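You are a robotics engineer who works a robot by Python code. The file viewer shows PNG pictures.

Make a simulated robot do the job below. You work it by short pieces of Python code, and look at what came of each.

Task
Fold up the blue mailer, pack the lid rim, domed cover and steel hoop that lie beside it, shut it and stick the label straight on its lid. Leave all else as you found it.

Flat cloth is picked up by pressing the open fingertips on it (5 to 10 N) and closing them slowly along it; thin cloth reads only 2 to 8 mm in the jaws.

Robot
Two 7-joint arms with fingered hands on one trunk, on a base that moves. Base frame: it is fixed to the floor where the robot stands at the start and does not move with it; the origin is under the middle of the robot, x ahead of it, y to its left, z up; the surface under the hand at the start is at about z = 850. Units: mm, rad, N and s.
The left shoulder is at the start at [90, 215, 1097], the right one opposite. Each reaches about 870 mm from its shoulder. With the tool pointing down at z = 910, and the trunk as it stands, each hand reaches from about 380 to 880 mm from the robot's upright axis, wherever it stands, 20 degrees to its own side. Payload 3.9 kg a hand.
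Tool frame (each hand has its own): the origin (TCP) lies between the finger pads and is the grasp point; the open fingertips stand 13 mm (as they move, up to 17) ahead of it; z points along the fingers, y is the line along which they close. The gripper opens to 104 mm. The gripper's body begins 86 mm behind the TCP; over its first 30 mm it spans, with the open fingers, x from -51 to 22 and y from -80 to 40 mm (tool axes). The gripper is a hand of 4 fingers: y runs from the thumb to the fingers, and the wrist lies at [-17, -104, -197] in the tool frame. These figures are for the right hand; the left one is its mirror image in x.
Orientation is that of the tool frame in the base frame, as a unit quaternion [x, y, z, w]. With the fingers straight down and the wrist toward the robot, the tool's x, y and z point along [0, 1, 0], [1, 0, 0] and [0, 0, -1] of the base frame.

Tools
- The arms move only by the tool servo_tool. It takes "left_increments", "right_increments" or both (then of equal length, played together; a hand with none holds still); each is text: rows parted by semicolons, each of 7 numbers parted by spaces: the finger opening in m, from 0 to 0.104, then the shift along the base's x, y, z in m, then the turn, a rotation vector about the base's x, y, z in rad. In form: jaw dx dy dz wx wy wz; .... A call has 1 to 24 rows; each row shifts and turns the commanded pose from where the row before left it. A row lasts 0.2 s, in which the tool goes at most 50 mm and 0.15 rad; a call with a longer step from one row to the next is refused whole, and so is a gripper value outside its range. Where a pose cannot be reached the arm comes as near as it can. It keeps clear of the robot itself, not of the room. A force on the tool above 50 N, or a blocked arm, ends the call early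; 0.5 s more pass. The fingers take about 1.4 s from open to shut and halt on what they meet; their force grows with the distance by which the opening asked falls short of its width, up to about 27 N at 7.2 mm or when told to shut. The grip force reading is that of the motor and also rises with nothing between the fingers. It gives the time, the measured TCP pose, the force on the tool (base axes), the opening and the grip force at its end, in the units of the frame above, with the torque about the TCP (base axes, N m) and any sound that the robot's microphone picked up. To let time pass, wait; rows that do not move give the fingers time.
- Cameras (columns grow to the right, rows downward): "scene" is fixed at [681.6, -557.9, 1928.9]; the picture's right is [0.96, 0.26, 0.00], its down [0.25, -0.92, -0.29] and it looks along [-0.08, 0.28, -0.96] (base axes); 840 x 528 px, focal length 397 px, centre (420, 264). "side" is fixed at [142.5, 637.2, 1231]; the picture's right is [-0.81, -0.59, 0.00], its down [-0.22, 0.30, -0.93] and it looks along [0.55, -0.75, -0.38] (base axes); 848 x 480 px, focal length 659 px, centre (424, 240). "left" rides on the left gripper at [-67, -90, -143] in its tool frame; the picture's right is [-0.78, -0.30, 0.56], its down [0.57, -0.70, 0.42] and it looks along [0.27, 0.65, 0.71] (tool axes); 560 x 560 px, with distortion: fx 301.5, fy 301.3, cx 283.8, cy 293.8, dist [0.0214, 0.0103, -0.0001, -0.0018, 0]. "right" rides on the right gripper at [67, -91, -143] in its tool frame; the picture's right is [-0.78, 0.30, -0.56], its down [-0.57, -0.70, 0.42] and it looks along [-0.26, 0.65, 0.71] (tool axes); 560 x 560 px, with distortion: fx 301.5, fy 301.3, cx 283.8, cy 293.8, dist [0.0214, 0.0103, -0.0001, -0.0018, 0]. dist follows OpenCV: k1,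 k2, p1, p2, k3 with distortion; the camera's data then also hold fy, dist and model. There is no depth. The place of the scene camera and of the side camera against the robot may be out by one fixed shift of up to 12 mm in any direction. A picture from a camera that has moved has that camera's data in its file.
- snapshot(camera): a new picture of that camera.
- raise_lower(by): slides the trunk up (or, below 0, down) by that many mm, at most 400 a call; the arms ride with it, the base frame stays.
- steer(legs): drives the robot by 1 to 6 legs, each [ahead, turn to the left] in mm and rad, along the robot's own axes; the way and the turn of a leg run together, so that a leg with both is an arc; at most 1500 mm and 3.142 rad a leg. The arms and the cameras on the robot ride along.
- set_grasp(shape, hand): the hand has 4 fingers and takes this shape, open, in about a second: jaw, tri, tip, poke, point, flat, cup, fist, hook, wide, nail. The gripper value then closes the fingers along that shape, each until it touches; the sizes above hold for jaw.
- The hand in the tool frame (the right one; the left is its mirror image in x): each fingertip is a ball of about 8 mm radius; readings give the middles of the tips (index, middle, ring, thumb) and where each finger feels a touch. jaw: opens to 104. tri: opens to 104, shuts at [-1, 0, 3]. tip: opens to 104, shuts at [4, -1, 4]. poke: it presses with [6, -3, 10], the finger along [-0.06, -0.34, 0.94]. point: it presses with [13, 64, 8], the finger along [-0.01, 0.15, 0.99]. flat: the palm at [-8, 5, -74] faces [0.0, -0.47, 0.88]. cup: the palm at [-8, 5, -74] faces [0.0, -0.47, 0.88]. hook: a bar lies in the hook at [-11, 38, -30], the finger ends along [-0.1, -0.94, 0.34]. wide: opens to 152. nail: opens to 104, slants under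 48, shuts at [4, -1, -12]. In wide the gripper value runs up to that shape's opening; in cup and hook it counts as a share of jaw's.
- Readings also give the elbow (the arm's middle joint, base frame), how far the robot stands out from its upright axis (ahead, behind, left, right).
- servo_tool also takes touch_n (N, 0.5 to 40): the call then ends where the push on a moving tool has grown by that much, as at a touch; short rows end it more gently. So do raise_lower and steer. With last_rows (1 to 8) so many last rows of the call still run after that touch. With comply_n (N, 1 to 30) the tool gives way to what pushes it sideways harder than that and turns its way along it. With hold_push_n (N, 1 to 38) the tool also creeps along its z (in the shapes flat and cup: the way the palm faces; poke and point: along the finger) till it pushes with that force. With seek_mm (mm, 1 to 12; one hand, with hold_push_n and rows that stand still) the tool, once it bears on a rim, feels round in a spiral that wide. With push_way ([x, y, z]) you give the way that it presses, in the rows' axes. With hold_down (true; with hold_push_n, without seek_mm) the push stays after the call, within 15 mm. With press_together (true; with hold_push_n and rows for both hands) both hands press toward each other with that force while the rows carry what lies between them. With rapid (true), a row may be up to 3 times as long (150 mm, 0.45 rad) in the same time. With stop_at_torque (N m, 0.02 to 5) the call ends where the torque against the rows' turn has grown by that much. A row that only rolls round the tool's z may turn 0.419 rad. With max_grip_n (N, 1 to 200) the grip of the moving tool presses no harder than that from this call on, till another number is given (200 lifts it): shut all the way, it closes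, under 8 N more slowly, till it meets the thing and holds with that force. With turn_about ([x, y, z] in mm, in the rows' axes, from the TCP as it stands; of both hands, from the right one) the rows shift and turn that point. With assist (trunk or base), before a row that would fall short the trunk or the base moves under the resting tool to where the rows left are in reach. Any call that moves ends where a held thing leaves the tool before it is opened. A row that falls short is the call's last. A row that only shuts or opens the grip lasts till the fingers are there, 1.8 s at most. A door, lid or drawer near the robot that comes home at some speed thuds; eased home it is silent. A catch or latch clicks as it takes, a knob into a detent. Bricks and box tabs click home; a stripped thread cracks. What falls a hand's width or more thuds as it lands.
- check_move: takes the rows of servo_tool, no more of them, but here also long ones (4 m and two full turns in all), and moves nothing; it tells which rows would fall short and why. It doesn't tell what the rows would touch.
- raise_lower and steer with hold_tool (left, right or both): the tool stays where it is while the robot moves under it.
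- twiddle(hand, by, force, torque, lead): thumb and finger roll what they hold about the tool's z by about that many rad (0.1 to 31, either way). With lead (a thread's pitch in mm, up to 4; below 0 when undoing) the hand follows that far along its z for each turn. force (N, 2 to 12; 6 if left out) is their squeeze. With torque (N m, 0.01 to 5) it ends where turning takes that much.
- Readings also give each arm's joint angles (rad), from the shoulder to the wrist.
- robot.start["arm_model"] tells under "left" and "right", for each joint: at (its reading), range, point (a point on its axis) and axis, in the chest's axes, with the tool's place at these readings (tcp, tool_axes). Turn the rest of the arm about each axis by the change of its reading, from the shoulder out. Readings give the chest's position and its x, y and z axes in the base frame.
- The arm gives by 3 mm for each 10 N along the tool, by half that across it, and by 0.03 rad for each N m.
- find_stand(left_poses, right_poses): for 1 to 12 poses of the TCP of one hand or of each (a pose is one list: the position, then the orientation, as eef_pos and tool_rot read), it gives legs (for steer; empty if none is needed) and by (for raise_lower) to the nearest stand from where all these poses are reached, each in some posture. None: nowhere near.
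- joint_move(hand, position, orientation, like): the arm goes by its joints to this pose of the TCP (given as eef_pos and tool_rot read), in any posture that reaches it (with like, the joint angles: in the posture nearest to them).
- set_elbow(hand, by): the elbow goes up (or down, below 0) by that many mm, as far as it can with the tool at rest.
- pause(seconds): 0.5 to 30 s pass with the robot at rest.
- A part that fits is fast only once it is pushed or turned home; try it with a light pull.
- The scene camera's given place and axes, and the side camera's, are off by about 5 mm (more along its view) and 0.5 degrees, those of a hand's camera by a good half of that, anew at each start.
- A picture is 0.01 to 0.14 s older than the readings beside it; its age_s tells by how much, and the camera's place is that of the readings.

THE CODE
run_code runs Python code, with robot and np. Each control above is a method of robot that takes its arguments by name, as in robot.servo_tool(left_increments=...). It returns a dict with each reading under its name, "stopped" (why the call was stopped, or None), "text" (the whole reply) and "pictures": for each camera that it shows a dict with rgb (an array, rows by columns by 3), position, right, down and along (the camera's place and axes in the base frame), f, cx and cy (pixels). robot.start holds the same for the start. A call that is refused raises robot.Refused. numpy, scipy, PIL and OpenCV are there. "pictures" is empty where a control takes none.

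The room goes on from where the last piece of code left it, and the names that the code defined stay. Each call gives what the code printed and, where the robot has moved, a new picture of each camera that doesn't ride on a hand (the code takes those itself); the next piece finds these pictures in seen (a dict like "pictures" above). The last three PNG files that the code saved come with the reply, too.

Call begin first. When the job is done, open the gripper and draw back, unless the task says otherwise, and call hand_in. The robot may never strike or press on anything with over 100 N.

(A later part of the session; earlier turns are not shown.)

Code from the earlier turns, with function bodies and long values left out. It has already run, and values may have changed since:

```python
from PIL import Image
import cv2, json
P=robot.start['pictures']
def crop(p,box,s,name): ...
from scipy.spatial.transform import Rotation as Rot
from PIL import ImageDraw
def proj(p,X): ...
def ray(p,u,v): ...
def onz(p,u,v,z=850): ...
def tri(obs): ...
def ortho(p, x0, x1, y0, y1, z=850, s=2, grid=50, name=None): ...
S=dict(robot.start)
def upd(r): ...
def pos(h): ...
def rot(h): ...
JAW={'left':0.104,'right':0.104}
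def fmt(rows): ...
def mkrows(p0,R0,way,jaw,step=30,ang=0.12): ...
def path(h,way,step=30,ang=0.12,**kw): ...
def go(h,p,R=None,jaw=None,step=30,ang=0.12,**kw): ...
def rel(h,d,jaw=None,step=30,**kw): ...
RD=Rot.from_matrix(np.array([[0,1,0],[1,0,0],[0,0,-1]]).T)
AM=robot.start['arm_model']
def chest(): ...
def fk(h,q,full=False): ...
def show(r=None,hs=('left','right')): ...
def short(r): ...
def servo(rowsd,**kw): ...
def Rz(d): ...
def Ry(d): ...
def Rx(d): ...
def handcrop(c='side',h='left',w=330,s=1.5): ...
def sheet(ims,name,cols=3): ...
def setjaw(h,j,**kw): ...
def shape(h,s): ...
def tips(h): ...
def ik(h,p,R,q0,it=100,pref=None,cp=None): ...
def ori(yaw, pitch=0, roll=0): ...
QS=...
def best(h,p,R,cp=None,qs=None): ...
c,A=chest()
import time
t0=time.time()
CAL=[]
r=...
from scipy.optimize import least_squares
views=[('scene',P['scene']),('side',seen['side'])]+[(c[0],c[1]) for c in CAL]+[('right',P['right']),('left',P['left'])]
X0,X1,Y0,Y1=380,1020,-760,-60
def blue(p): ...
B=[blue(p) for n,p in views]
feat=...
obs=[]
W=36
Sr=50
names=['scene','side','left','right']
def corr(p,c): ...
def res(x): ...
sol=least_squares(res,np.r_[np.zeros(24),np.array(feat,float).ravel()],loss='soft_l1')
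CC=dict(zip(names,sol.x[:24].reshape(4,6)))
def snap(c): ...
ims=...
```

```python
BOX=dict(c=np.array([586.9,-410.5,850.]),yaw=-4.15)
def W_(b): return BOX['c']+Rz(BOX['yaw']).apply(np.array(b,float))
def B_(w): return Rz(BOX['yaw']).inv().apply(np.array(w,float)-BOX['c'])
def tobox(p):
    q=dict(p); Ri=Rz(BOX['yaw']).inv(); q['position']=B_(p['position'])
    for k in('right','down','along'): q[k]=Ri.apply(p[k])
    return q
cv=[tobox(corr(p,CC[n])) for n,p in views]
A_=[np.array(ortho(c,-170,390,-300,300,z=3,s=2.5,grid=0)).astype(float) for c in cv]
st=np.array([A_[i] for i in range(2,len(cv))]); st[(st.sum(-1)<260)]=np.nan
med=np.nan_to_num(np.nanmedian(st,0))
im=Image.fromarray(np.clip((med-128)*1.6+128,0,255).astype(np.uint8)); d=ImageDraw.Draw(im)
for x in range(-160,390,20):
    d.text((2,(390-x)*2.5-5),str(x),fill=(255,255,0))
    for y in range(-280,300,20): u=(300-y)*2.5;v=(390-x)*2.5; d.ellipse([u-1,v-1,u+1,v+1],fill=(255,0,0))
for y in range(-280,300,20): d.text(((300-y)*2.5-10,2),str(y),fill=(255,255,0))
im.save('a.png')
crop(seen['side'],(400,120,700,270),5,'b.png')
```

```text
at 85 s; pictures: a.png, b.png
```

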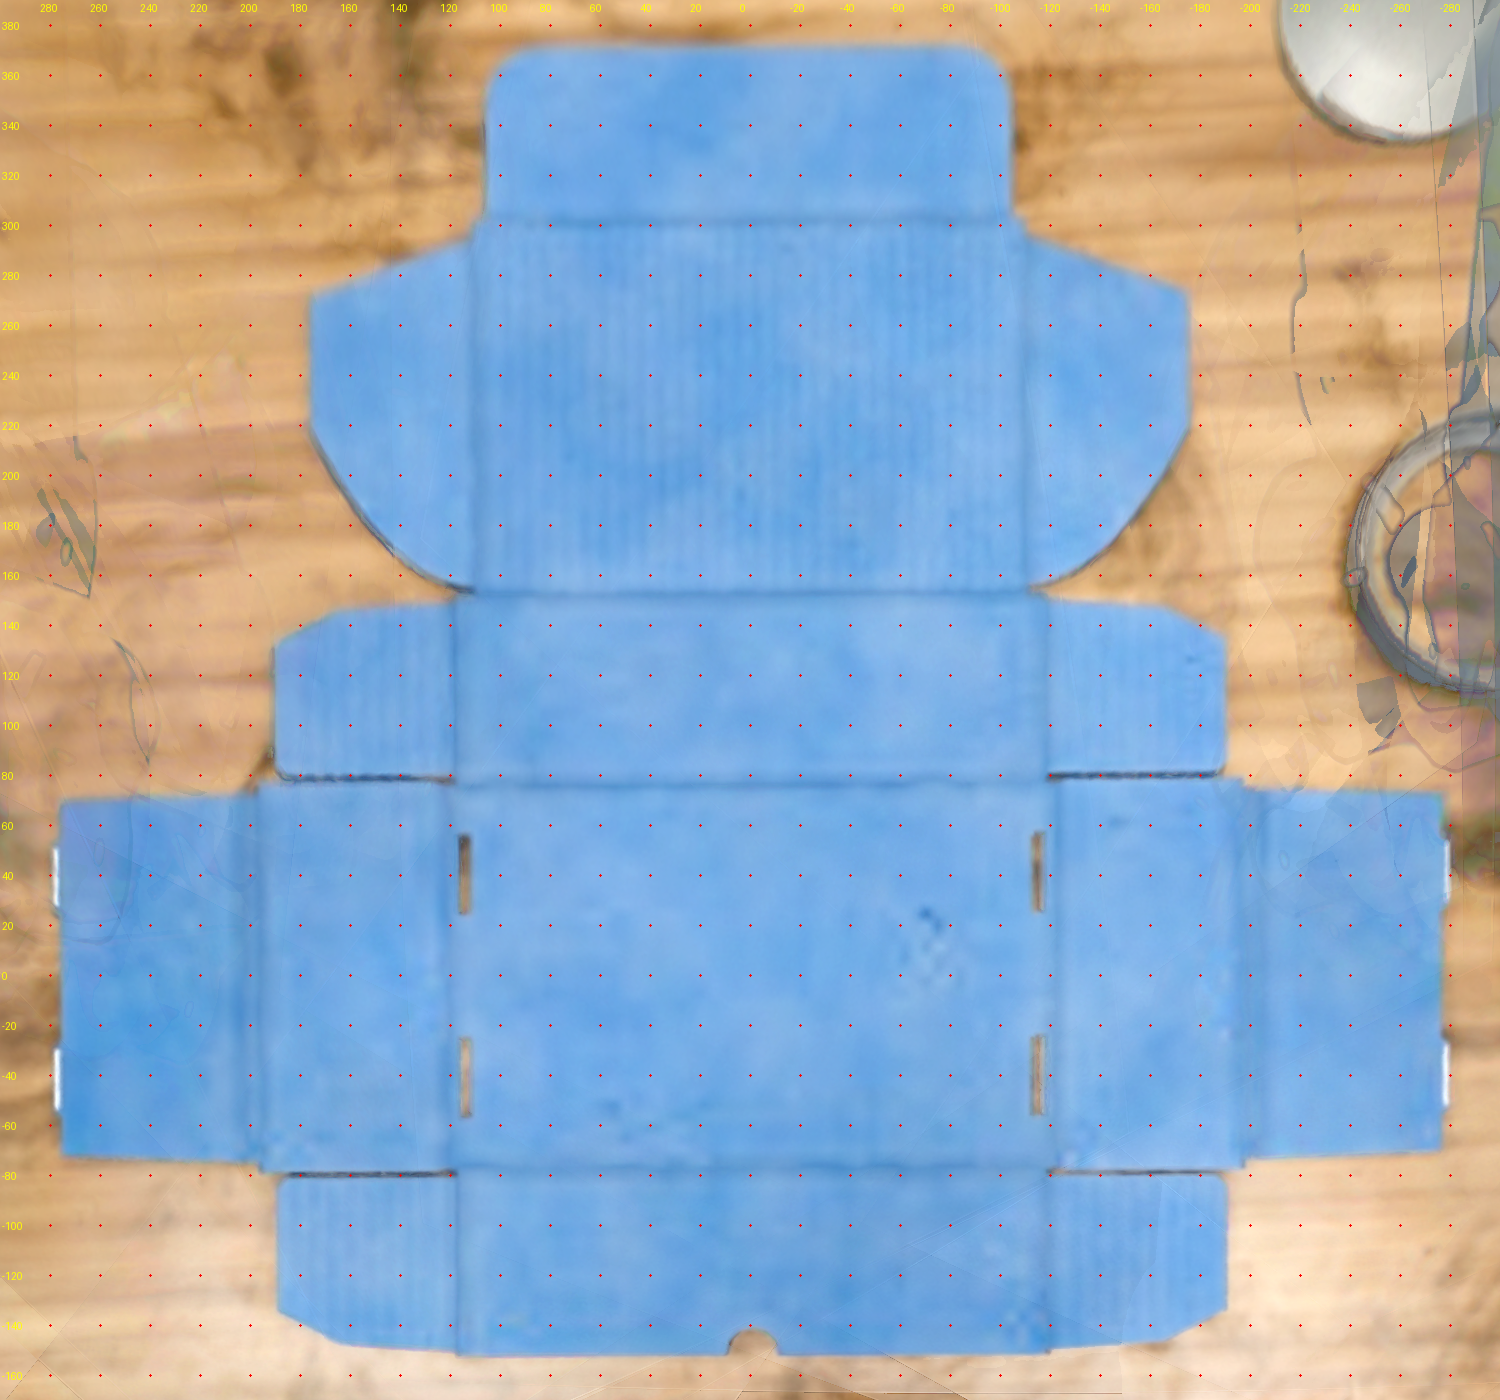

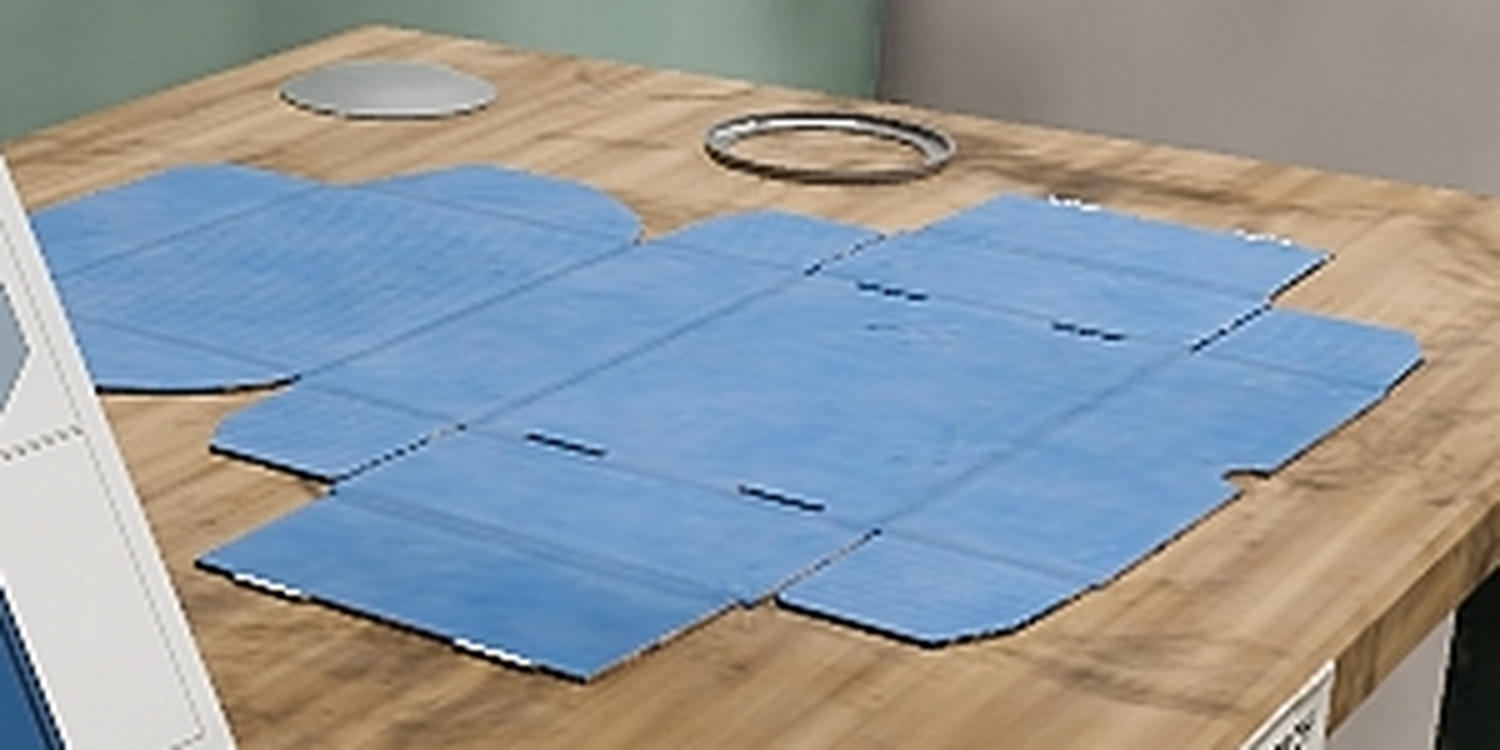

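```python
BOX=dict(c=np.array([587.0,-411.0,850.]),yaw=-3.92)
sp=[((71,276.5),(198,562)),((-71,276.5),(585,678)),((71,-276.5),(1008,195)),((-71,-276.5),(1332,255)),((41,114.5),(566,443)),((-41,114.5),(782,496)),((41,-114.5),(893,289)),((-41,-114.5),(1089,329)),((134,190),(210,445)),((-134,-190),(1422,357))]
def res2(c):
    q=corr(P['side'],c); M=np.array([P['scene'][k] for k in('right','down','along')]).T; M2=np.array([P['side'][k] for k in('right','down','along')]).T
    return np.r_[np.concatenate([(proj(q,W_([*b,3]))[0]-(np.array(uv)/5+[399.5,119.5]))/0.6 for b,uv in sp]),(M2@c[:3]-M@CC['scene'][:3])/7,c[3:]/7]
s2=least_squares(res2,np.zeros(6)); CC['side']=s2.x; print(s2.x.round(1),np.abs(s2.fun[:-6]).mean()*.6)
# fold model: name:(parent, hinge point, axis (fold-up positive), polygon)
PAN={'floor':(None,None,None,[(-76.5,-121.5),(76.5,-121.5),(76.5,121.5),(-76.5,121.5)]),
'F':('floor',(-76.5,0),(0,1,0),[(-76.5,-118),(-76.5,118),(-152,118),(-152,10),(-142,0),(-152,-10),(-152,-118)]),
'B':('floor',(76.5,0),(0,-1,0),[(76.5,-118),(76.5,118),(153,118),(153,-118)]),
'lid':('B',(153,0),(0,-1,0),[(153,-110),(153,110),(303,110),(303,-110)]),
'tuck':('lid',(303,0),(0,-1,0),[(303,-105.5),(303,105.5),(355,105.5),(367,100),(372,88),(372,-88),(367,-100),(355,-105.5)])}
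for n,s in(('L',1),('R',-1)):
    PAN['eF'+n]=('F',(0,118*s),(s,0,0),[(-80,118*s),(-80,190*s),(-134,190*s),(-147,165*s),(-150,118*s)])
    PAN['eB'+n]=('B',(0,118*s),(s,0,0),[(80,118*s),(80,190*s),(134,190*s),(147,165*s),(150,118*s)])
    PAN['S'+n]=('floor',(0,121.5*s),(s,0,0),[(-78,121.5*s),(78,121.5*s),(78,196.5*s),(-78,196.5*s)])
    PAN['b'+n]=('S'+n,(0,196.5*s),(s,0,0),[(-74,196.5*s),(74,196.5*s),(74,204*s),(-74,204*s)])
    PAN['I'+n]=('b'+n,(0,204*s),(s,0,0),[(-73.5,204*s),(73.5,204*s),(71,276.5*s),(-71,276.5*s)])
    PAN['w'+n]=('lid',(0,110*s),(s,0,0),[(154,110*s),(160,130*s),(176,151*s),(218,176*s),(272,176*s),(296,110*s)])
ANG={k:0. for k in PAN}
def pT(n,A):
    par,hp,ax,_=PAN[n]
    if par is None: return np.eye(3),np.zeros(3)
    R0,t0=pT(par,A); h=np.array([*hp,1.5]); Rm=Rot.from_rotvec(np.array(ax)*np.radians(A[n])).as_matrix()
    return R0@Rm, t0+R0@(h-Rm@h)
def ppt(n,x,y,z=1.5,A=None):
    Rm,t=pT(n,{**ANG,**(A or {})}); return Rm@np.array([x,y,z])+t
def poly(n,A=None): return np.array([ppt(n,*q,1.5,A) for q in PAN[n][3]])
def view(p,ctr=None,half=None,size=800,over=True,A=None,marks=(),asp=1.0):
    if isinstance(p,str): p=snap(p)
    H,Wd=p['rgb'].shape[:2]
    if ctr is None: box=(0,0,Wd,H)
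    else:
        c=W_(ctr); u,v=proj(p,c)[0]; r=half*p['f']/((c-p['position'])@p['along']); box=(int(u-r),int(v-r*asp),int(u+r),int(v+r*asp))
    s=size/(box[2]-box[0]); im=Image.fromarray(p['rgb']).crop(box).resize((size,int(s*(box[3]-box[1]))),Image.LANCZOS); d=ImageDraw.Draw(im)
    def uv(X): return (proj(p,X)+0.5-box[:2])*s
    if over:
        for n in PAN:
            q=poly(n,A); q=np.vstack([q,q[:1]]); q=np.vstack([np.linspace(a,b,5) for a,b in zip(q[:-1],q[1:])]); w=uv(W_(q))
            if np.abs(w).max()<5000: d.line([tuple(a) for a in w],fill=(255,255,0),width=1)
    for m in marks:
        u,v=uv(m)[0]; d.ellipse([u-3,v-3,u+3,v+3],outline=(255,0,0))
    view.last=(p,box,s); return im
def family(h,p,R,cp=None,n=40,seed=0):
    rs=np.random.RandomState(seed); rg=np.array(AM[h]['range']); out=[]
    for k in range(n):
        q,e,m,el=ik(h,p,R,rs.uniform(rg[:,0],rg[:,1]),80,cp=cp)
        if e<3 and all(np.abs(q-o[0]).max()>0.5 for o in out): out.append((q,m,el))
    return sorted(out,key=lambda o:-o[1])
c,A=chest()
for cz in (1150,1300):
  for R in (ori(0,0),ori(45,0),ori(90,0)):
    print(cz,R.as_matrix()[:,1].round(1))
    for q,m,el in family('right',(585,-500,900),R,(np.array([c[0],c[1],cz]),A),16)[:5]: print('  ',q.round(2),round(m,2),el.round())
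```

```text
[ 1.2  0.5  1.7 -8.8  2.8 -7.1] 0.7529907613842155
1150 [1. 0. 0.]
   [ 1.51  1.12 -1.55  1.78 -2.05  0.98 -1.96] 0.73 [ 303. -786. 1213.]
   [ 0.79  0.9  -0.92  2.05  0.58 -1.4   1.16] 0.47 [ 268. -790. 1041.]
   [ 0.48  0.37 -0.5   1.96  0.19 -1.63  0.69] 0.38 [ 230. -683.  920.]
   [ 0.38 -0.4   0.25  1.98  2.81  1.58  2.86] 0.0 [ 188. -489.  908.]
1150 [0.7 0.7 0. ]
   [ 0.68  0.89 -0.66  1.96  1.07 -1.16  0.14] 0.56 [ 250. -797. 1025.]
   [ 1.87  1.11 -2.26  1.68 -0.67  0.29  2.55] 0.3 [ 295. -770. 1277.]
1150 [0. 1. 0.]
   [ 1.3   1.02 -1.48  1.28 -0.82  1.04  1.79] 0.96 [ 312. -780. 1156.]
   [ 0.93  0.88 -0.76  1.62  1.72 -1.31 -0.84] 0.7 [ 296. -778. 1071.]
   [ 1.98 -0.36  2.46  1.61  1.87  1.67  0.67] 0.05 [ 320. -422. 1202.]
   [ 1.9  -0.37  2.23  1.24 -1.14 -1.71 -2.09] 0.03 [ 324. -426. 1187.]
   [ 2.11  0.62 -2.57  1.33 -2.75 -0.89 -1.79] 0.0 [ 338. -633. 1317.]
1300 [1. 0. 0.]
   [ 0.31  0.37 -0.63  1.72  0.05 -1.24  0.76] 0.77 [ 181. -686. 1045.]
   [ 1.32  0.9  -1.67  1.6  -2.35  0.82 -1.75] 0.51 [ 329. -756. 1292.]
1300 [0.7 0.7 0. ]
   [ 0.37  0.49 -0.52  1.7   0.73 -1.11 -0.19] 0.81 [ 199. -718. 1067.]
   [ 0.71  0.91 -1.08  1.75  0.96 -0.73  0.19] 0.76 [ 251. -795. 1173.]
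   [ 1.5   0.94 -2.21  1.63  0.19 -0.04  1.55] 0.36 [ 329. -758. 1329.]
   [ 1.84  0.6  -2.5   1.43 -2.33 -0.16 -1.75] 0.07 [ 364. -650. 1394.]
1300 [0. 1. 0.]
   [ 1.06  0.8  -1.47  1.04 -0.85  0.93  1.57] 1.0 [ 317. -750. 1222.]
   [ 0.7   0.62 -0.69  1.39  1.46 -1.26 -1.06] 0.75 [ 275. -733. 1135.]
   [ 1.74  0.46 -2.54  1.08 -2.69 -0.8  -1.95] 0.03 [ 375. -621. 1356.]
   [ 1.57 -0.39  2.32  1.37  2.11  1.53  0.65] 0.01 [ 328. -446. 1251.]
at 85 s; pictures: none, as the robot has not moved
```

```python
def Q(h): return np.array(S[h+'_joint angles'])
c,A=chest()
for h in('left','right'):
    p,Rm=fk(h,Q(h)); print(h,(c+A@p-pos(h)).round(1),np.degrees((Rot.from_matrix(A@Rm)*rot(h).inv()).magnitude()).round(2))
QN=[0.5,0.65,-0.7,1.75,0.8,-1.05,0.0]
r=upd(robot.raise_lower(by=110)); print(S['chest position'])
for h,p,R in(('left',(520,-180,1060),ori(-30,10)),('right',(520,-620,1060),ori(25,10))):
    print(h,[ (f[0].round(2),round(f[1],2),f[2].round()) for f in family(h,p,R,n=14)[:3]])
    print(ik(h,p,R,QN))
```

```text
left [0.1 0.9 0.2] 0.07
right [-0.3  0.4 -0. ] 0.12
[0.8, -377.2, 1256.1]
left [(array([-0.63,  2.25,  0.25,  2.27,  0.49, -0.16,  1.47]), np.float64(0.24), array([ 159.,   73., 1411.])), (array([ 0.12,  1.  , -0.14,  2.38,  0.89, -1.19,  0.33]), np.float64(0.13), array([ 139.,   82., 1100.])), (array([ 0.66,  1.69, -0.75,  2.07, -1.62,  0.58, -2.97]), np.float64(0.03), array([ 156.,  123., 1301.]))]
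(array([ 0.13298679,  1.21886638, -0.2078457 ,  2.38694366,  0.95057609,
       -1.01475768,  0.44572674]), np.float64(9.417046042974978e-07), np.float64(0.12632633896321455), array([ 136.9869179 ,  110.76164634, 1156.14035289]))
right [(array([-0.61,  2.23,  0.22,  2.24,  0.57, -0.17,  1.39]), np.float64(0.27), array([ 134., -837., 1408.])), (array([ 0.1 ,  1.01, -0.1 ,  2.34,  0.91, -1.17,  0.32]), np.float64(0.17), array([ 114., -845., 1104.])), (array([ 2.29, -0.34,  2.46,  2.06, -0.95, -1.37, -1.81]), np.float64(0.06), array([ 285., -404., 1378.]))]
(array([ 0.1077881 ,  1.24923265, -0.17265742,  2.34903419,  0.97356611,
       -0.98770573,  0.44271338]), np.float64(1.1277789877779442e-06), np.float64(0.1642358111984379), array([ 109.66939251, -874.07294688, 1164.03559334]))
at 86 s; pictures: scene, side
```

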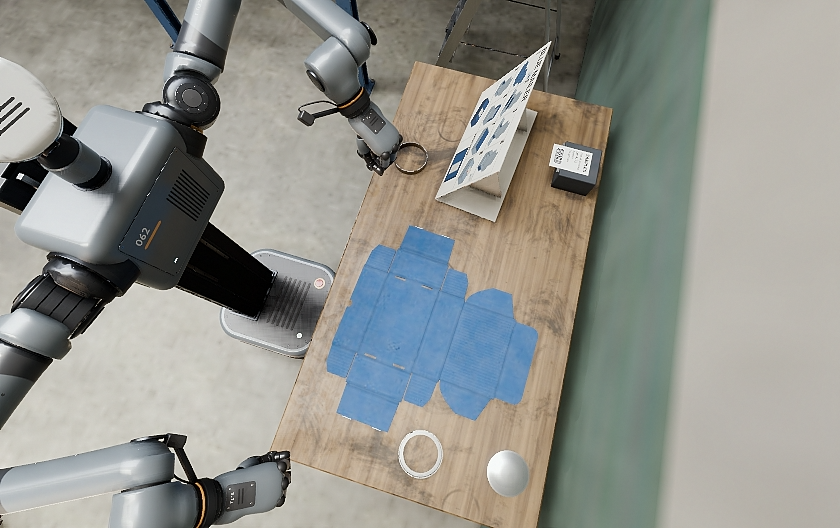

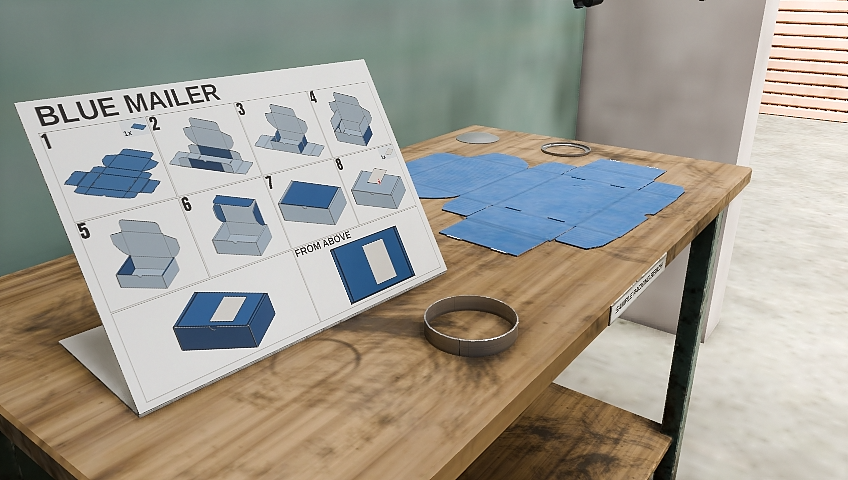

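```python
def jm(h,p,R,q0=None):
    q,e,m,el=ik(h,p,R,q0 if q0 is not None else QN); print('ik',q.round(2),round(e,1),round(m,2),el.round())
    r=upd(robot.joint_move(hand=h,position=[float(v) for v in p],orientation=[float(v) for v in R.as_quat()],like=[float(v) for v in q])); show(r,(h,)); print(Q(h)); return r
r=jm('right',(600,-640,1080),ori(15,10))
r=go('left',(540,-260,1180),ori(-20,10)); show(r,('left',))
r=jm('left',(600,-270,1130),ori(-15,15))
```

```text
ik [ 0.46  1.23 -0.43  2.11  0.92 -1.03  0.6 ] 0.0 0.4 [ 174. -863. 1181.]
r p [600.4, -640.0, 1080.7] F [-0.5, -0.9, 0.9] T [0.0, 0.0, -0.04] w 0.1 gf 0.1
[ 0.452  1.216 -0.415  2.107  0.909 -1.035  0.588]
l p [542.2, -260.0, 1179.2] F [0.3, 0.1, -0.8] T [0.04, 0.05, 0.01] w 0.0 gf 0.0
ik [ 0.81  1.1  -0.75  2.22  0.66 -1.22  1.  ] 0.0 0.3 [ 267.   63. 1193.]
l p [600.3, -271.3, 1129.4] F [0.2, -0.6, -0.7] T [0.01, 0.03, -0.01] w 0.0 gf 0.0
[ 0.791  1.07  -0.717  2.213  0.654 -1.241  0.977]
at 95 s; pictures: scene, side
```

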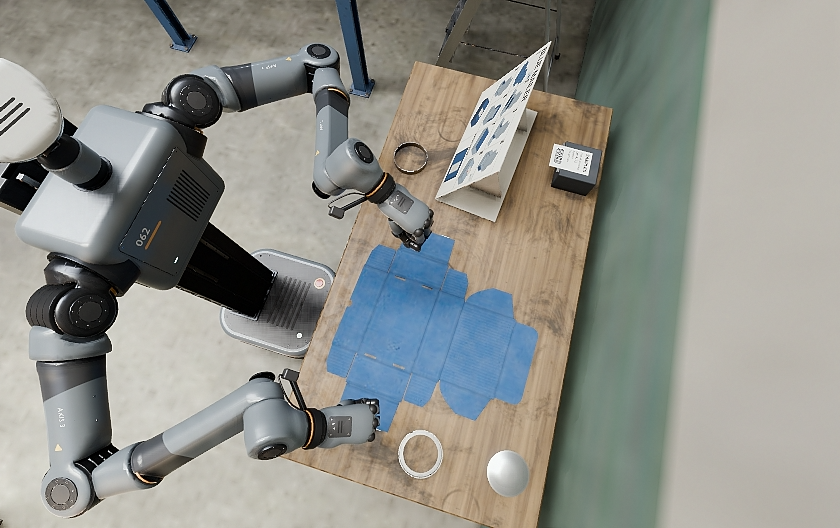

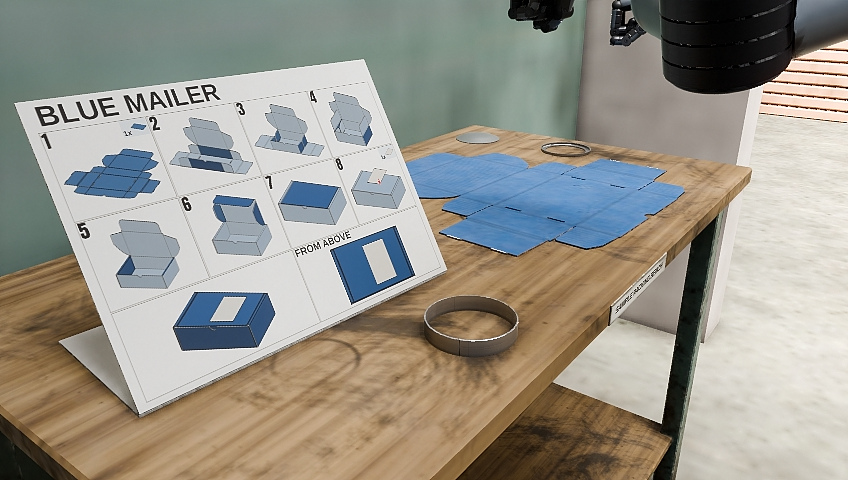

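```python
sc=corr(P['side'],CC['side'])
def pick(tp,Rr,ctr,w,h,s,u,v,x):
    u0,v0=proj(P['side'],tp+Rr.apply(ctr))[0]; U=int(u0-w/2)+u/s-0.5; V=int(v0-h/2)+v/s-0.5
    o=Rr.inv().apply(sc['position']-tp); d=Rr.inv().apply(ray(sc,U,V)); return (o+d*(x-o[0])/d[0]).round(0)
tp=np.array([380.8,289.1,1075.8]);Rr=Rz(36)*RD
for n,u,v,x in [('ringMCP',160,92,36),('ringPIP',182,248,38),('ringDIP',272,236,36),('ringtip',285,178,30),('idxPIP',115,210,-8),('idxDIP',103,278,-6),('idxtip',95,315,-12),('thMCP',382,168,5),('thIP',415,265,5),('thtip',437,315,0),('thbase',345,55,0),
  ('60 idxPIP',632-540,190,-6),('60 idxDIP',655-540,263,-4),('60 idxtip',690-540,293,-9),('60 thMCP',935-540,160,5),('60 thIP',958-540,258,5),('60 thtip',910-540,298,0),('45 thIP',1493-1080,263,5),('45 thtip',1428-1080,273,0),('45 thnail',1418-1080,299,0),('60 thnail',912-540,327,0)]:
    print(n,pick(tp,Rr,[0,0,-35],270,230,2,u,v,x))
tp=np.array([469.9,101.1,1060.9])
for n,u,v,x in [('jaw ringMCP',195,203,36),('jaw ringPIP',153,277,38),('jaw ringDIP',143,320,38),('jaw ringtip',145,343,35),('palm top',290,130,10),('palm bot',310,180,10),('flange',365,110,17),
   ('flat ringPIP',133,757-495,38),('flat ringDIP',110,795-495,38),('flat tip',97,817-495,38),('hook PIP',640-495,765-495,36),('hook DIP',650-495,805-495,36),('hook tip',678-495,818-495,33),('poke thMCP',798-495,247,-5),('point idxPIP',1145-990,262,-9),('point idxDIP',1132-990,298,-9)]:
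    print(n,pick(tp,Rr,[0,0,-60],330,330,1.5,u,v,x))
```

```text
ringMCP [ 36.  32. -83.]
ringPIP [ 38.  26. -36.]
ringDIP [ 36.  -1. -40.]
ringtip [ 30.  -5. -56.]
idxPIP [ -8.  50. -35.]
idxDIP [ -6.  55. -12.]
idxtip [-12.  58.   4.]
thMCP [  5. -37. -53.]
thIP [  5. -50. -21.]
thtip [  0. -59.  -2.]
thbase [  0. -24. -88.]
60 idxPIP [ -6.  57. -42.]
60 idxDIP [ -4.  50. -18.]
60 idxtip [-9. 39. -6.]
60 thMCP [  5. -41. -56.]
60 thIP [  5. -50. -23.]
60 thtip [  0. -36.  -8.]
45 thIP [  5. -49. -22.]
45 thtip [  0. -28. -16.]
45 thnail [  0. -25.  -7.]
60 thnail [  0. -37.   3.]
jaw ringMCP [ 36.  33. -86.]
jaw ringPIP [ 38.  58. -43.]
jaw ringDIP [ 38.  64. -16.]
jaw ringtip [35. 63. -1.]
palm top [  10.  -23. -125.]
palm bot [ 10. -36. -96.]
flange [  17.  -65. -137.]
flat ringPIP [ 38.  70. -52.]
flat ringDIP [ 38.  84. -29.]
flat tip [ 38.  92. -15.]
hook PIP [ 36.  63. -46.]
hook DIP [ 36.  57. -22.]
hook tip [ 33.  39. -13.]
poke thMCP [ -5. -36. -53.]
point idxPIP [ -9.  57. -42.]
point idxDIP [ -9.  66. -19.]
at 95 s; pictures: none, as the robot has not moved
```

```python
SHP={'left':'fist','right':'fist'}
def shape(h,s):
    r=upd(robot.set_grasp(shape=s,hand=h)); JAW[h]={'wide':0.152}.get(s,0.104); SHP[h]=s; return r
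def chain(base,tip,l1,l2,l3,sg,ddir=None):
    # planar in (y,z); sg=+1 fingers, -1 thumb. coupled flexion of the last two joints unless ddir is given
    b=np.array(base[1:],float);t=np.array(tip[1:],float);D=np.linalg.norm(t-b)
    a=np.linspace(0,2.0,200); k=0.8 if sg>0 else 1.4
    ex=l1+l2*np.cos(a)+l3*np.cos(a*(1+k)); ey=l2*np.sin(a)+l3*np.sin(a*(1+k)); i=np.argmin(np.abs(np.hypot(ex,ey)-D))
    th=np.arctan2(*(t-b)[::-1])-sg*np.arctan2(ey[i],ex[i])
    p1=b+l1*np.array([np.cos(th),np.sin(th)]); p2=p1+l2*np.array([np.cos(th+sg*a[i]),np.sin(th+sg*a[i])])
    return [np.array(base,float),np.r_[base[0]*.6+tip[0]*.4,p1],np.r_[base[0]*.2+tip[0]*.8,p2],np.array(tip,float)]
def handpts(h,T=None):
    T=np.array(S[h+'_fingertips'] if T is None else T,float).copy()
    if h=='left': T[:,0]*=-1
    caps=[]
    for i,b in enumerate([(10,33,-84),(-12,35,-86),(-35,32,-83)]):
        c=chain(b,T[i],49,27,17,1); caps+=[(c[0],c[1],10,'f%d'%i),(c[1],c[2],9,'f%d'%i),(c[2],c[3],8,'t%d'%i)]
    c=chain((0,-22,-92),T[3],40,34,19,-1); caps+=[(c[0],c[1],14,'th'),(c[1],c[2],10,'th'),(c[2],c[3],8.5,'t3')]
    for x in(8,-12,-33): caps.append(((x,25,-90),(x*.7-4,-42,-118),15,'palm'))
    caps+=[((-17,-68,-149),(-17,-75,-158),42,'wrist'),((-17,-104,-197),(-17,-110,-205),55,'wrist'),((67,-91,-143),(72,-104,-157),22,'cam')]
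    pts=[];rad=[];nm=[]
    for a,b,r,n in caps:
        a=np.array(a,float);b=np.array(b,float);k=max(2,int(np.linalg.norm(b-a)/5)+1)
        pts+=list(np.linspace(a,b,k));rad+=[r]*k;nm+=[n]*k
    pts=np.array(pts)
    if h=='left': pts[:,0]*=-1
    return pts,np.array(rad),np.array(nm)
def handW(h,p=None,R=None,T=None):
    pts,rad,nm=handpts(h,T); return (pos(h) if p is None else np.array(p))+(rot(h) if R is None else R).apply(pts),rad,nm
def hh(a,b):
    D=np.linalg.norm(a[0][:,None]-b[0][None],axis=-1)-a[1][:,None]-b[1][None]; i,j=np.unravel_index(D.argmin(),D.shape); return round(D[i,j]),str(a[2][i]),str(b[2][j])
def clear(H,A=None,lim=12):
    X=B_(H[0]); out={}; A={**ANG,**(A or {})}
    for n in PAN:
        Rm,t=pT(n,A); L=(X-t)@Rm; pg=np.array(PAN[n][3],np.float32)
        d2=np.array([max(0,-cv2.pointPolygonTest(pg,(float(a),float(b)),True)) for a,b,_ in L])
        d=np.hypot(d2,np.maximum(0,np.abs(L[:,2]-1.5)-1.5))-H[1]; i=d.argmin()
        if d[i]<lim: out[n]=(round(d[i]),str(H[2][i]))
    d=X[:,2]-H[1]; i=d.argmin()
    if d[i]<lim: out['table']=(round(d[i]),str(H[2][i]))
    return out
def OB(yaw,pitch=0,roll=0): return ori(yaw+BOX['yaw'],pitch,roll)
def tcpfor(pb,R,tl): return W_(pb)-R.apply(np.array(tl,float))
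def tipsB(h): return B_(tips(h)).round(1)
shape('left','jaw'); setjaw('left',0.0); print(S['left_fingertips'],S['left_grip_width'],S['left_finger_force'])
shape('right','nail'); setjaw('right',0.045); print(S['right_fingertips'])
r=go('left',W_((20,70,60)),OB(-70,0)); show(r,('left',)); print(Q('left'))
r=go('left',W_((20,70,22)))
r=rel('left',(0,0,-20),step=2,touch_n=10); show(r,('left',)); print(tipsB('left'))
R=OB(0,8); p=tcpfor((-175,-60,30),R,S['right_fingertips'][3]); print(hh(handW('left'),handW('right',p,R)),clear(handW('right',p,R)))
r=path('right',[(p+[30,-30,80],R),(p,R)]); show(r,('right',)); print(Q('right'),tipsB('right'))
sheet([view('right',size=560),view('left',size=560)],'a.png')
```

```text
[[-6.1, 4.3, 4.3], [11.5, 3.0, 3.0], [30.6, 4.5, 0.8], [1.5, -4.1, 1.9]] 0.1 26.6
[[10.2, 28.7, -12.4], [-11.6, -3.2, -46.0], [-30.1, -7.3, -53.6], [0.5, -30.8, -13.2]]
l p [610.7, -341.2, 910.7] F [-0.1, -0.2, 0.5] T [-0.01, 0.01, 0.02] w 0.1 gf 27.0
[ 0.929  0.75  -1.023  1.546  1.452 -0.923 -0.48 ]
STOP: stopped in row 8 (left hand): the force on the tool changed by as much as was asked; the commanded pose now lies on the row's line, as far along as the tool got
  > stopped in row 8 (left hand): the force on the tool changed by as much as was asked; the commanded pose now lies on the row's line, as far along as the tool got
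l p [612.3, -343.3, 865.3] F [1.9, -0.6, 2.2] T [-0.02, 0.0, -0.04] w 0.1 gf 27.3
[[15.5 64.6 11.1]
 [32.5 70.4 12.4]
 [50.9 75.5 14.6]
 [22.1 72.2 14. ]]
(125, 'f0', 'f0') {}
r p [439.6, -461.2, 871.7] F [-0.7, -1.3, -0.3] T [-0.02, 0.01, -0.01] w 44.6 gf 0.0
[ 0.225  0.726 -1.115  2.169 -0.269 -1.386  1.377] [[-117.   -49.8   38. ]
 [-153.2  -71.7   66.8]
 [-158.3  -90.2   73.8]
 [-176.   -59.7   30.5]]
at 111 s; pictures: scene, side, a.png
```

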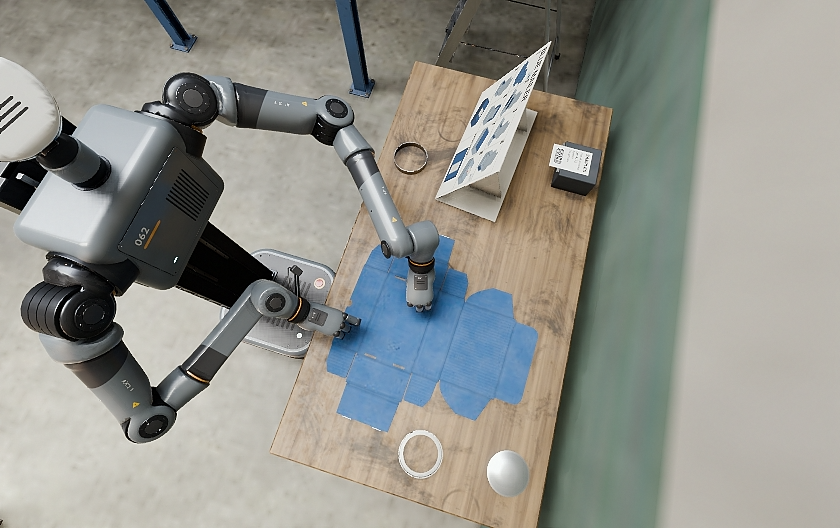

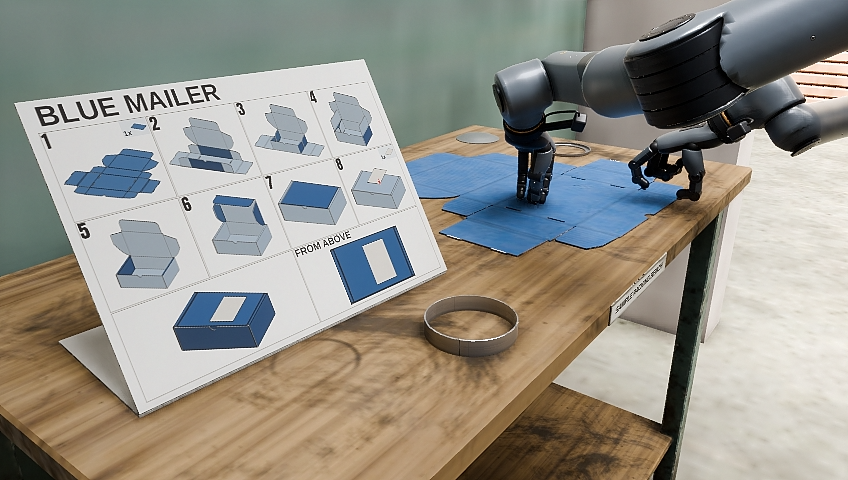

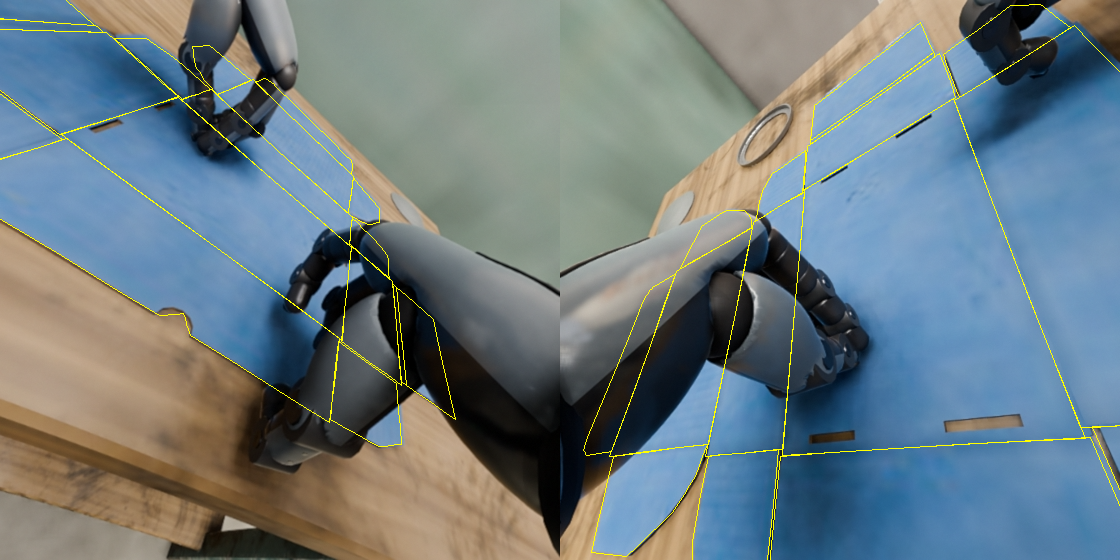

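```python
def hold(h,n=15,rows=4,**kw):
    return servo({h:[[JAW[h],0,0,0,0,0,0]]*rows},hold_push_n=n,hold_down=True,**kw)
def relB(h,d,**kw): return rel(h,Rz(BOX['yaw']).apply(np.array(d,float)),**kw)
r=hold('left',15); show(r,('left',))
setjaw('right',0.053); print(S['right_fingertips'])
R=OB(0,15); r=go('right',tcpfor((-172,-60,18),R,S['right_fingertips'][3]),R); show(r,('right',))
r=rel('right',(0,0,-14),step=1,touch_n=2); show(r,('right',)); print(tipsB('right'),S['right_fingertips'])
for i in range(6):
    r=relB('right',(3,0,0),step=1.5); show(r,('right',)); print(tipsB('right')[3],S['right_fingertips'][3])
sheet([view('right',(-152,-60,5),50,size=560,over=False),view('left',(-152,-60,5),60,size=560,over=False),view('side',(-152,-60,5),70,size=560,over=False)],'a.png')
```

```text
> left_mean force: [0.15, 0.23, 10.71]
  > left_still pressing with: 15
  > right_mean force: [0.29, 0.0, -0.06]
l p [612.1, -343.0, 865.3] F [-0.5, 0.1, 14.3] T [-0.11, 0.1, -0.01] w 0.1 gf 27.7
[[10.0, 33.7, -8.2], [-11.6, -3.2, -46.0], [-30.1, -7.3, -53.6], [0.4, -35.6, -10.5]]
  > left_still pressing with: 15
r p [449.2, -460.8, 867.6] F [0.3, -0.2, -1.3] T [0.0, -0.06, 0.01] w 53.0 gf 0.2
STOP: stopped in row 13 (right hand): the force on the tool changed by as much as was asked; the commanded pose now lies on the row's line, as far along as the tool got
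  > left_still pressing with: 15
  > right_touch: [-, -, -, [3.0, -38.1, -1.6]]
  > stopped in row 13 (right hand): the force on the tool changed by as much as was asked; the commanded pose now lies on the row's line, as far along as the tool got
r p [448.0, -461.4, 859.1] F [-0.6, -1.0, 1.9] T [-0.02, 0.02, 0.01] w 53.0 gf 0.0
[[-104.7  -50.    25.6]
 [-150.2  -71.2   52.8]
 [-156.2  -89.7   59.1]
 [-172.3  -59.1   10.2]] [[10.0, 33.7, -8.2], [-11.6, -3.2, -46.0], [-30.1, -7.3, -53.6], [0.4, -35.6, -10.5]]
  > left_still pressing with: 15
  > right_touch: [-, -, -, [5.1, -32.4, 1.0]]
r p [451.7, -459.8, 859.5] F [-1.1, 0.4, 1.5] T [0.01, 0.07, 0.01] w 53.0 gf 0.0
[-169.3  -56.7    8.4] [1.0, -36.7, -8.6]
  > left_still pressing with: 15
r p [455.7, -461.2, 858.8] F [-0.2, -0.7, 0.3] T [0.0, 0.0, -0.01] w 52.5 gf 0.0
[-163.2  -58.     9.1] [0.8, -34.4, -9.4]
  > left_still pressing with: 15
r p [458.3, -461.0, 857.7] F [-0.2, -0.7, 0.0] T [-0.01, 0.0, -0.02] w 52.5 gf 0.0
[-160.6  -57.6    8. ] [0.8, -34.4, -9.4]
  > left_still pressing with: 15
  > right_touch: [-, -, -, [-2.7, -32.1, -0.9]]
r p [460.2, -461.1, 857.3] F [0.3, -0.6, 0.6] T [-0.02, 0.03, -0.03] w 52.5 gf 0.0
[-158.8  -57.9    7.8] [0.5, -34.4, -9.6]
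  > left_still pressing with: 15
  > right_touch: [-, -, -, [-0.7, -31.4, 0.5]]
r p [461.6, -462.0, 859.2] F [-3.1, 0.0, 2.7] T [-0.01, 0.16, -0.03] w 53.3 gf 0.1
[-159.   -58.6    9. ] [0.6, -36.2, -9.3]
  > left_still pressing with: 15
  > right_touch: [-, -, -, [-4.9, -32.0, -0.7]]
r p [464.7, -461.7, 857.6] F [-4.9, -1.5, 0.5] T [-0.02, 0.08, 0.0] w 53.0 gf 0.0
[-156.2  -59.8    8.1] [-1.1, -36.3, -9.9]
at 122 s; pictures: scene, side, a.png
```

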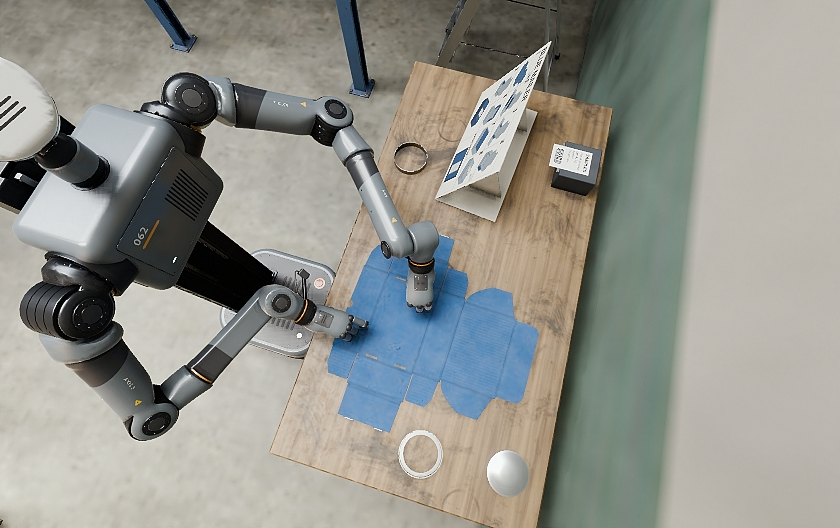

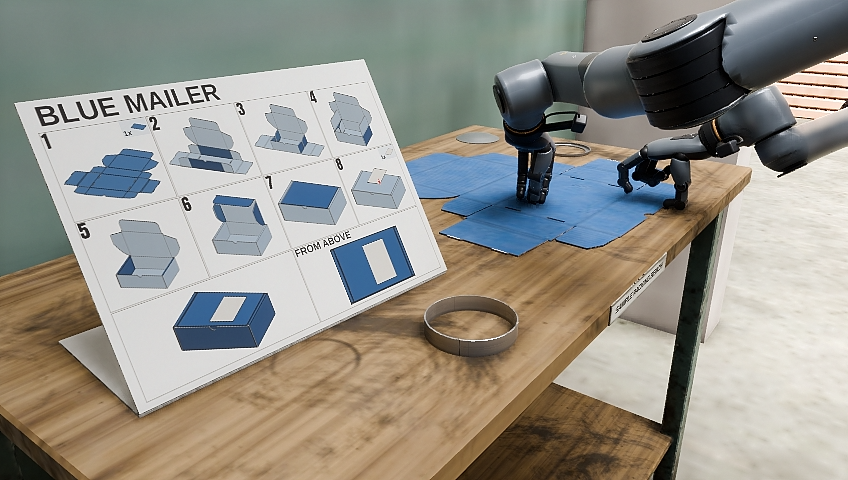

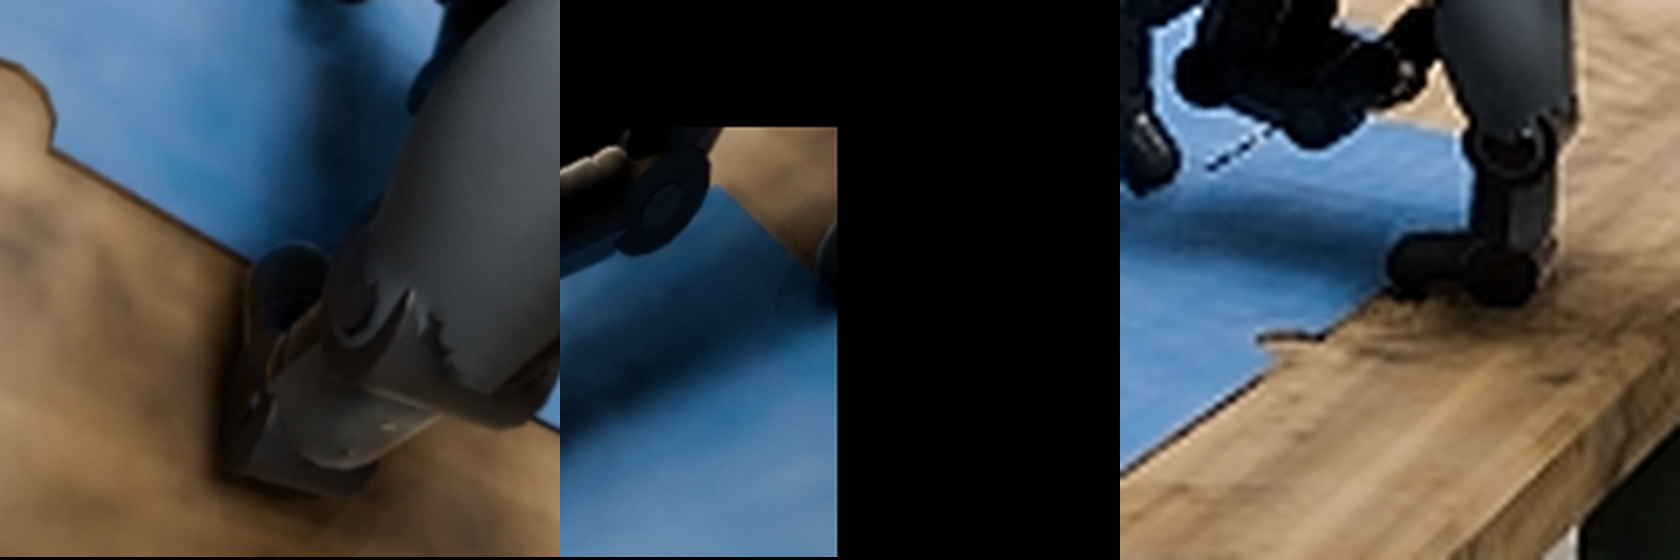

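```python
def incB(h,ds,rv=None,**kw):
    ds=np.atleast_2d(np.array(ds,float)); Rb=Rz(BOX['yaw'])
    rv=np.zeros_like(ds) if rv is None else np.atleast_2d(np.array(rv,float))
    return servo({h:[[JAW[h],*(Rb.apply(d)/1000),*Rb.apply(w)] for d,w in zip(ds,rv)]},**kw)
def FB(h): return Rz(BOX['yaw']).inv().apply(S[h+'_wrist_force']).round(1)
def arcF(a,r=75.5): a=np.radians(a); return np.array([-76.5-r*np.cos(a),0,1.5+r*np.sin(a)])
r=incB('right',[[1,0,0]])
for a0,a1 in((0,5),(5,10),(10,16)):
    pts=np.array([arcF(a) for a in np.linspace(a0,a1,4)])
    r=incB('right',np.diff(pts,axis=0)); show(r,()); print(FB('right'),tipsB('right')[3])
sheet([view('right',(-152,-40,15),70,size=560,over=False),view('side',(-122,-20,15),110,size=560,over=False)],'a.png')
```

```text
> left_still pressing with: 15
  > right_touch: [-, -, -, [-4.4, -31.9, 0.2]]
[-4.8 -1.2 -0.2] [-154.   -58.4   13. ]
  > left_still pressing with: 15
[-0.6 -0.1  0.3] [-151.9  -57.3   20.5]
  > left_still pressing with: 15
[-0.1 -0.2 -0.3] [-149.   -57.3   30.9]
at 126 s; pictures: scene, side, a.png
```

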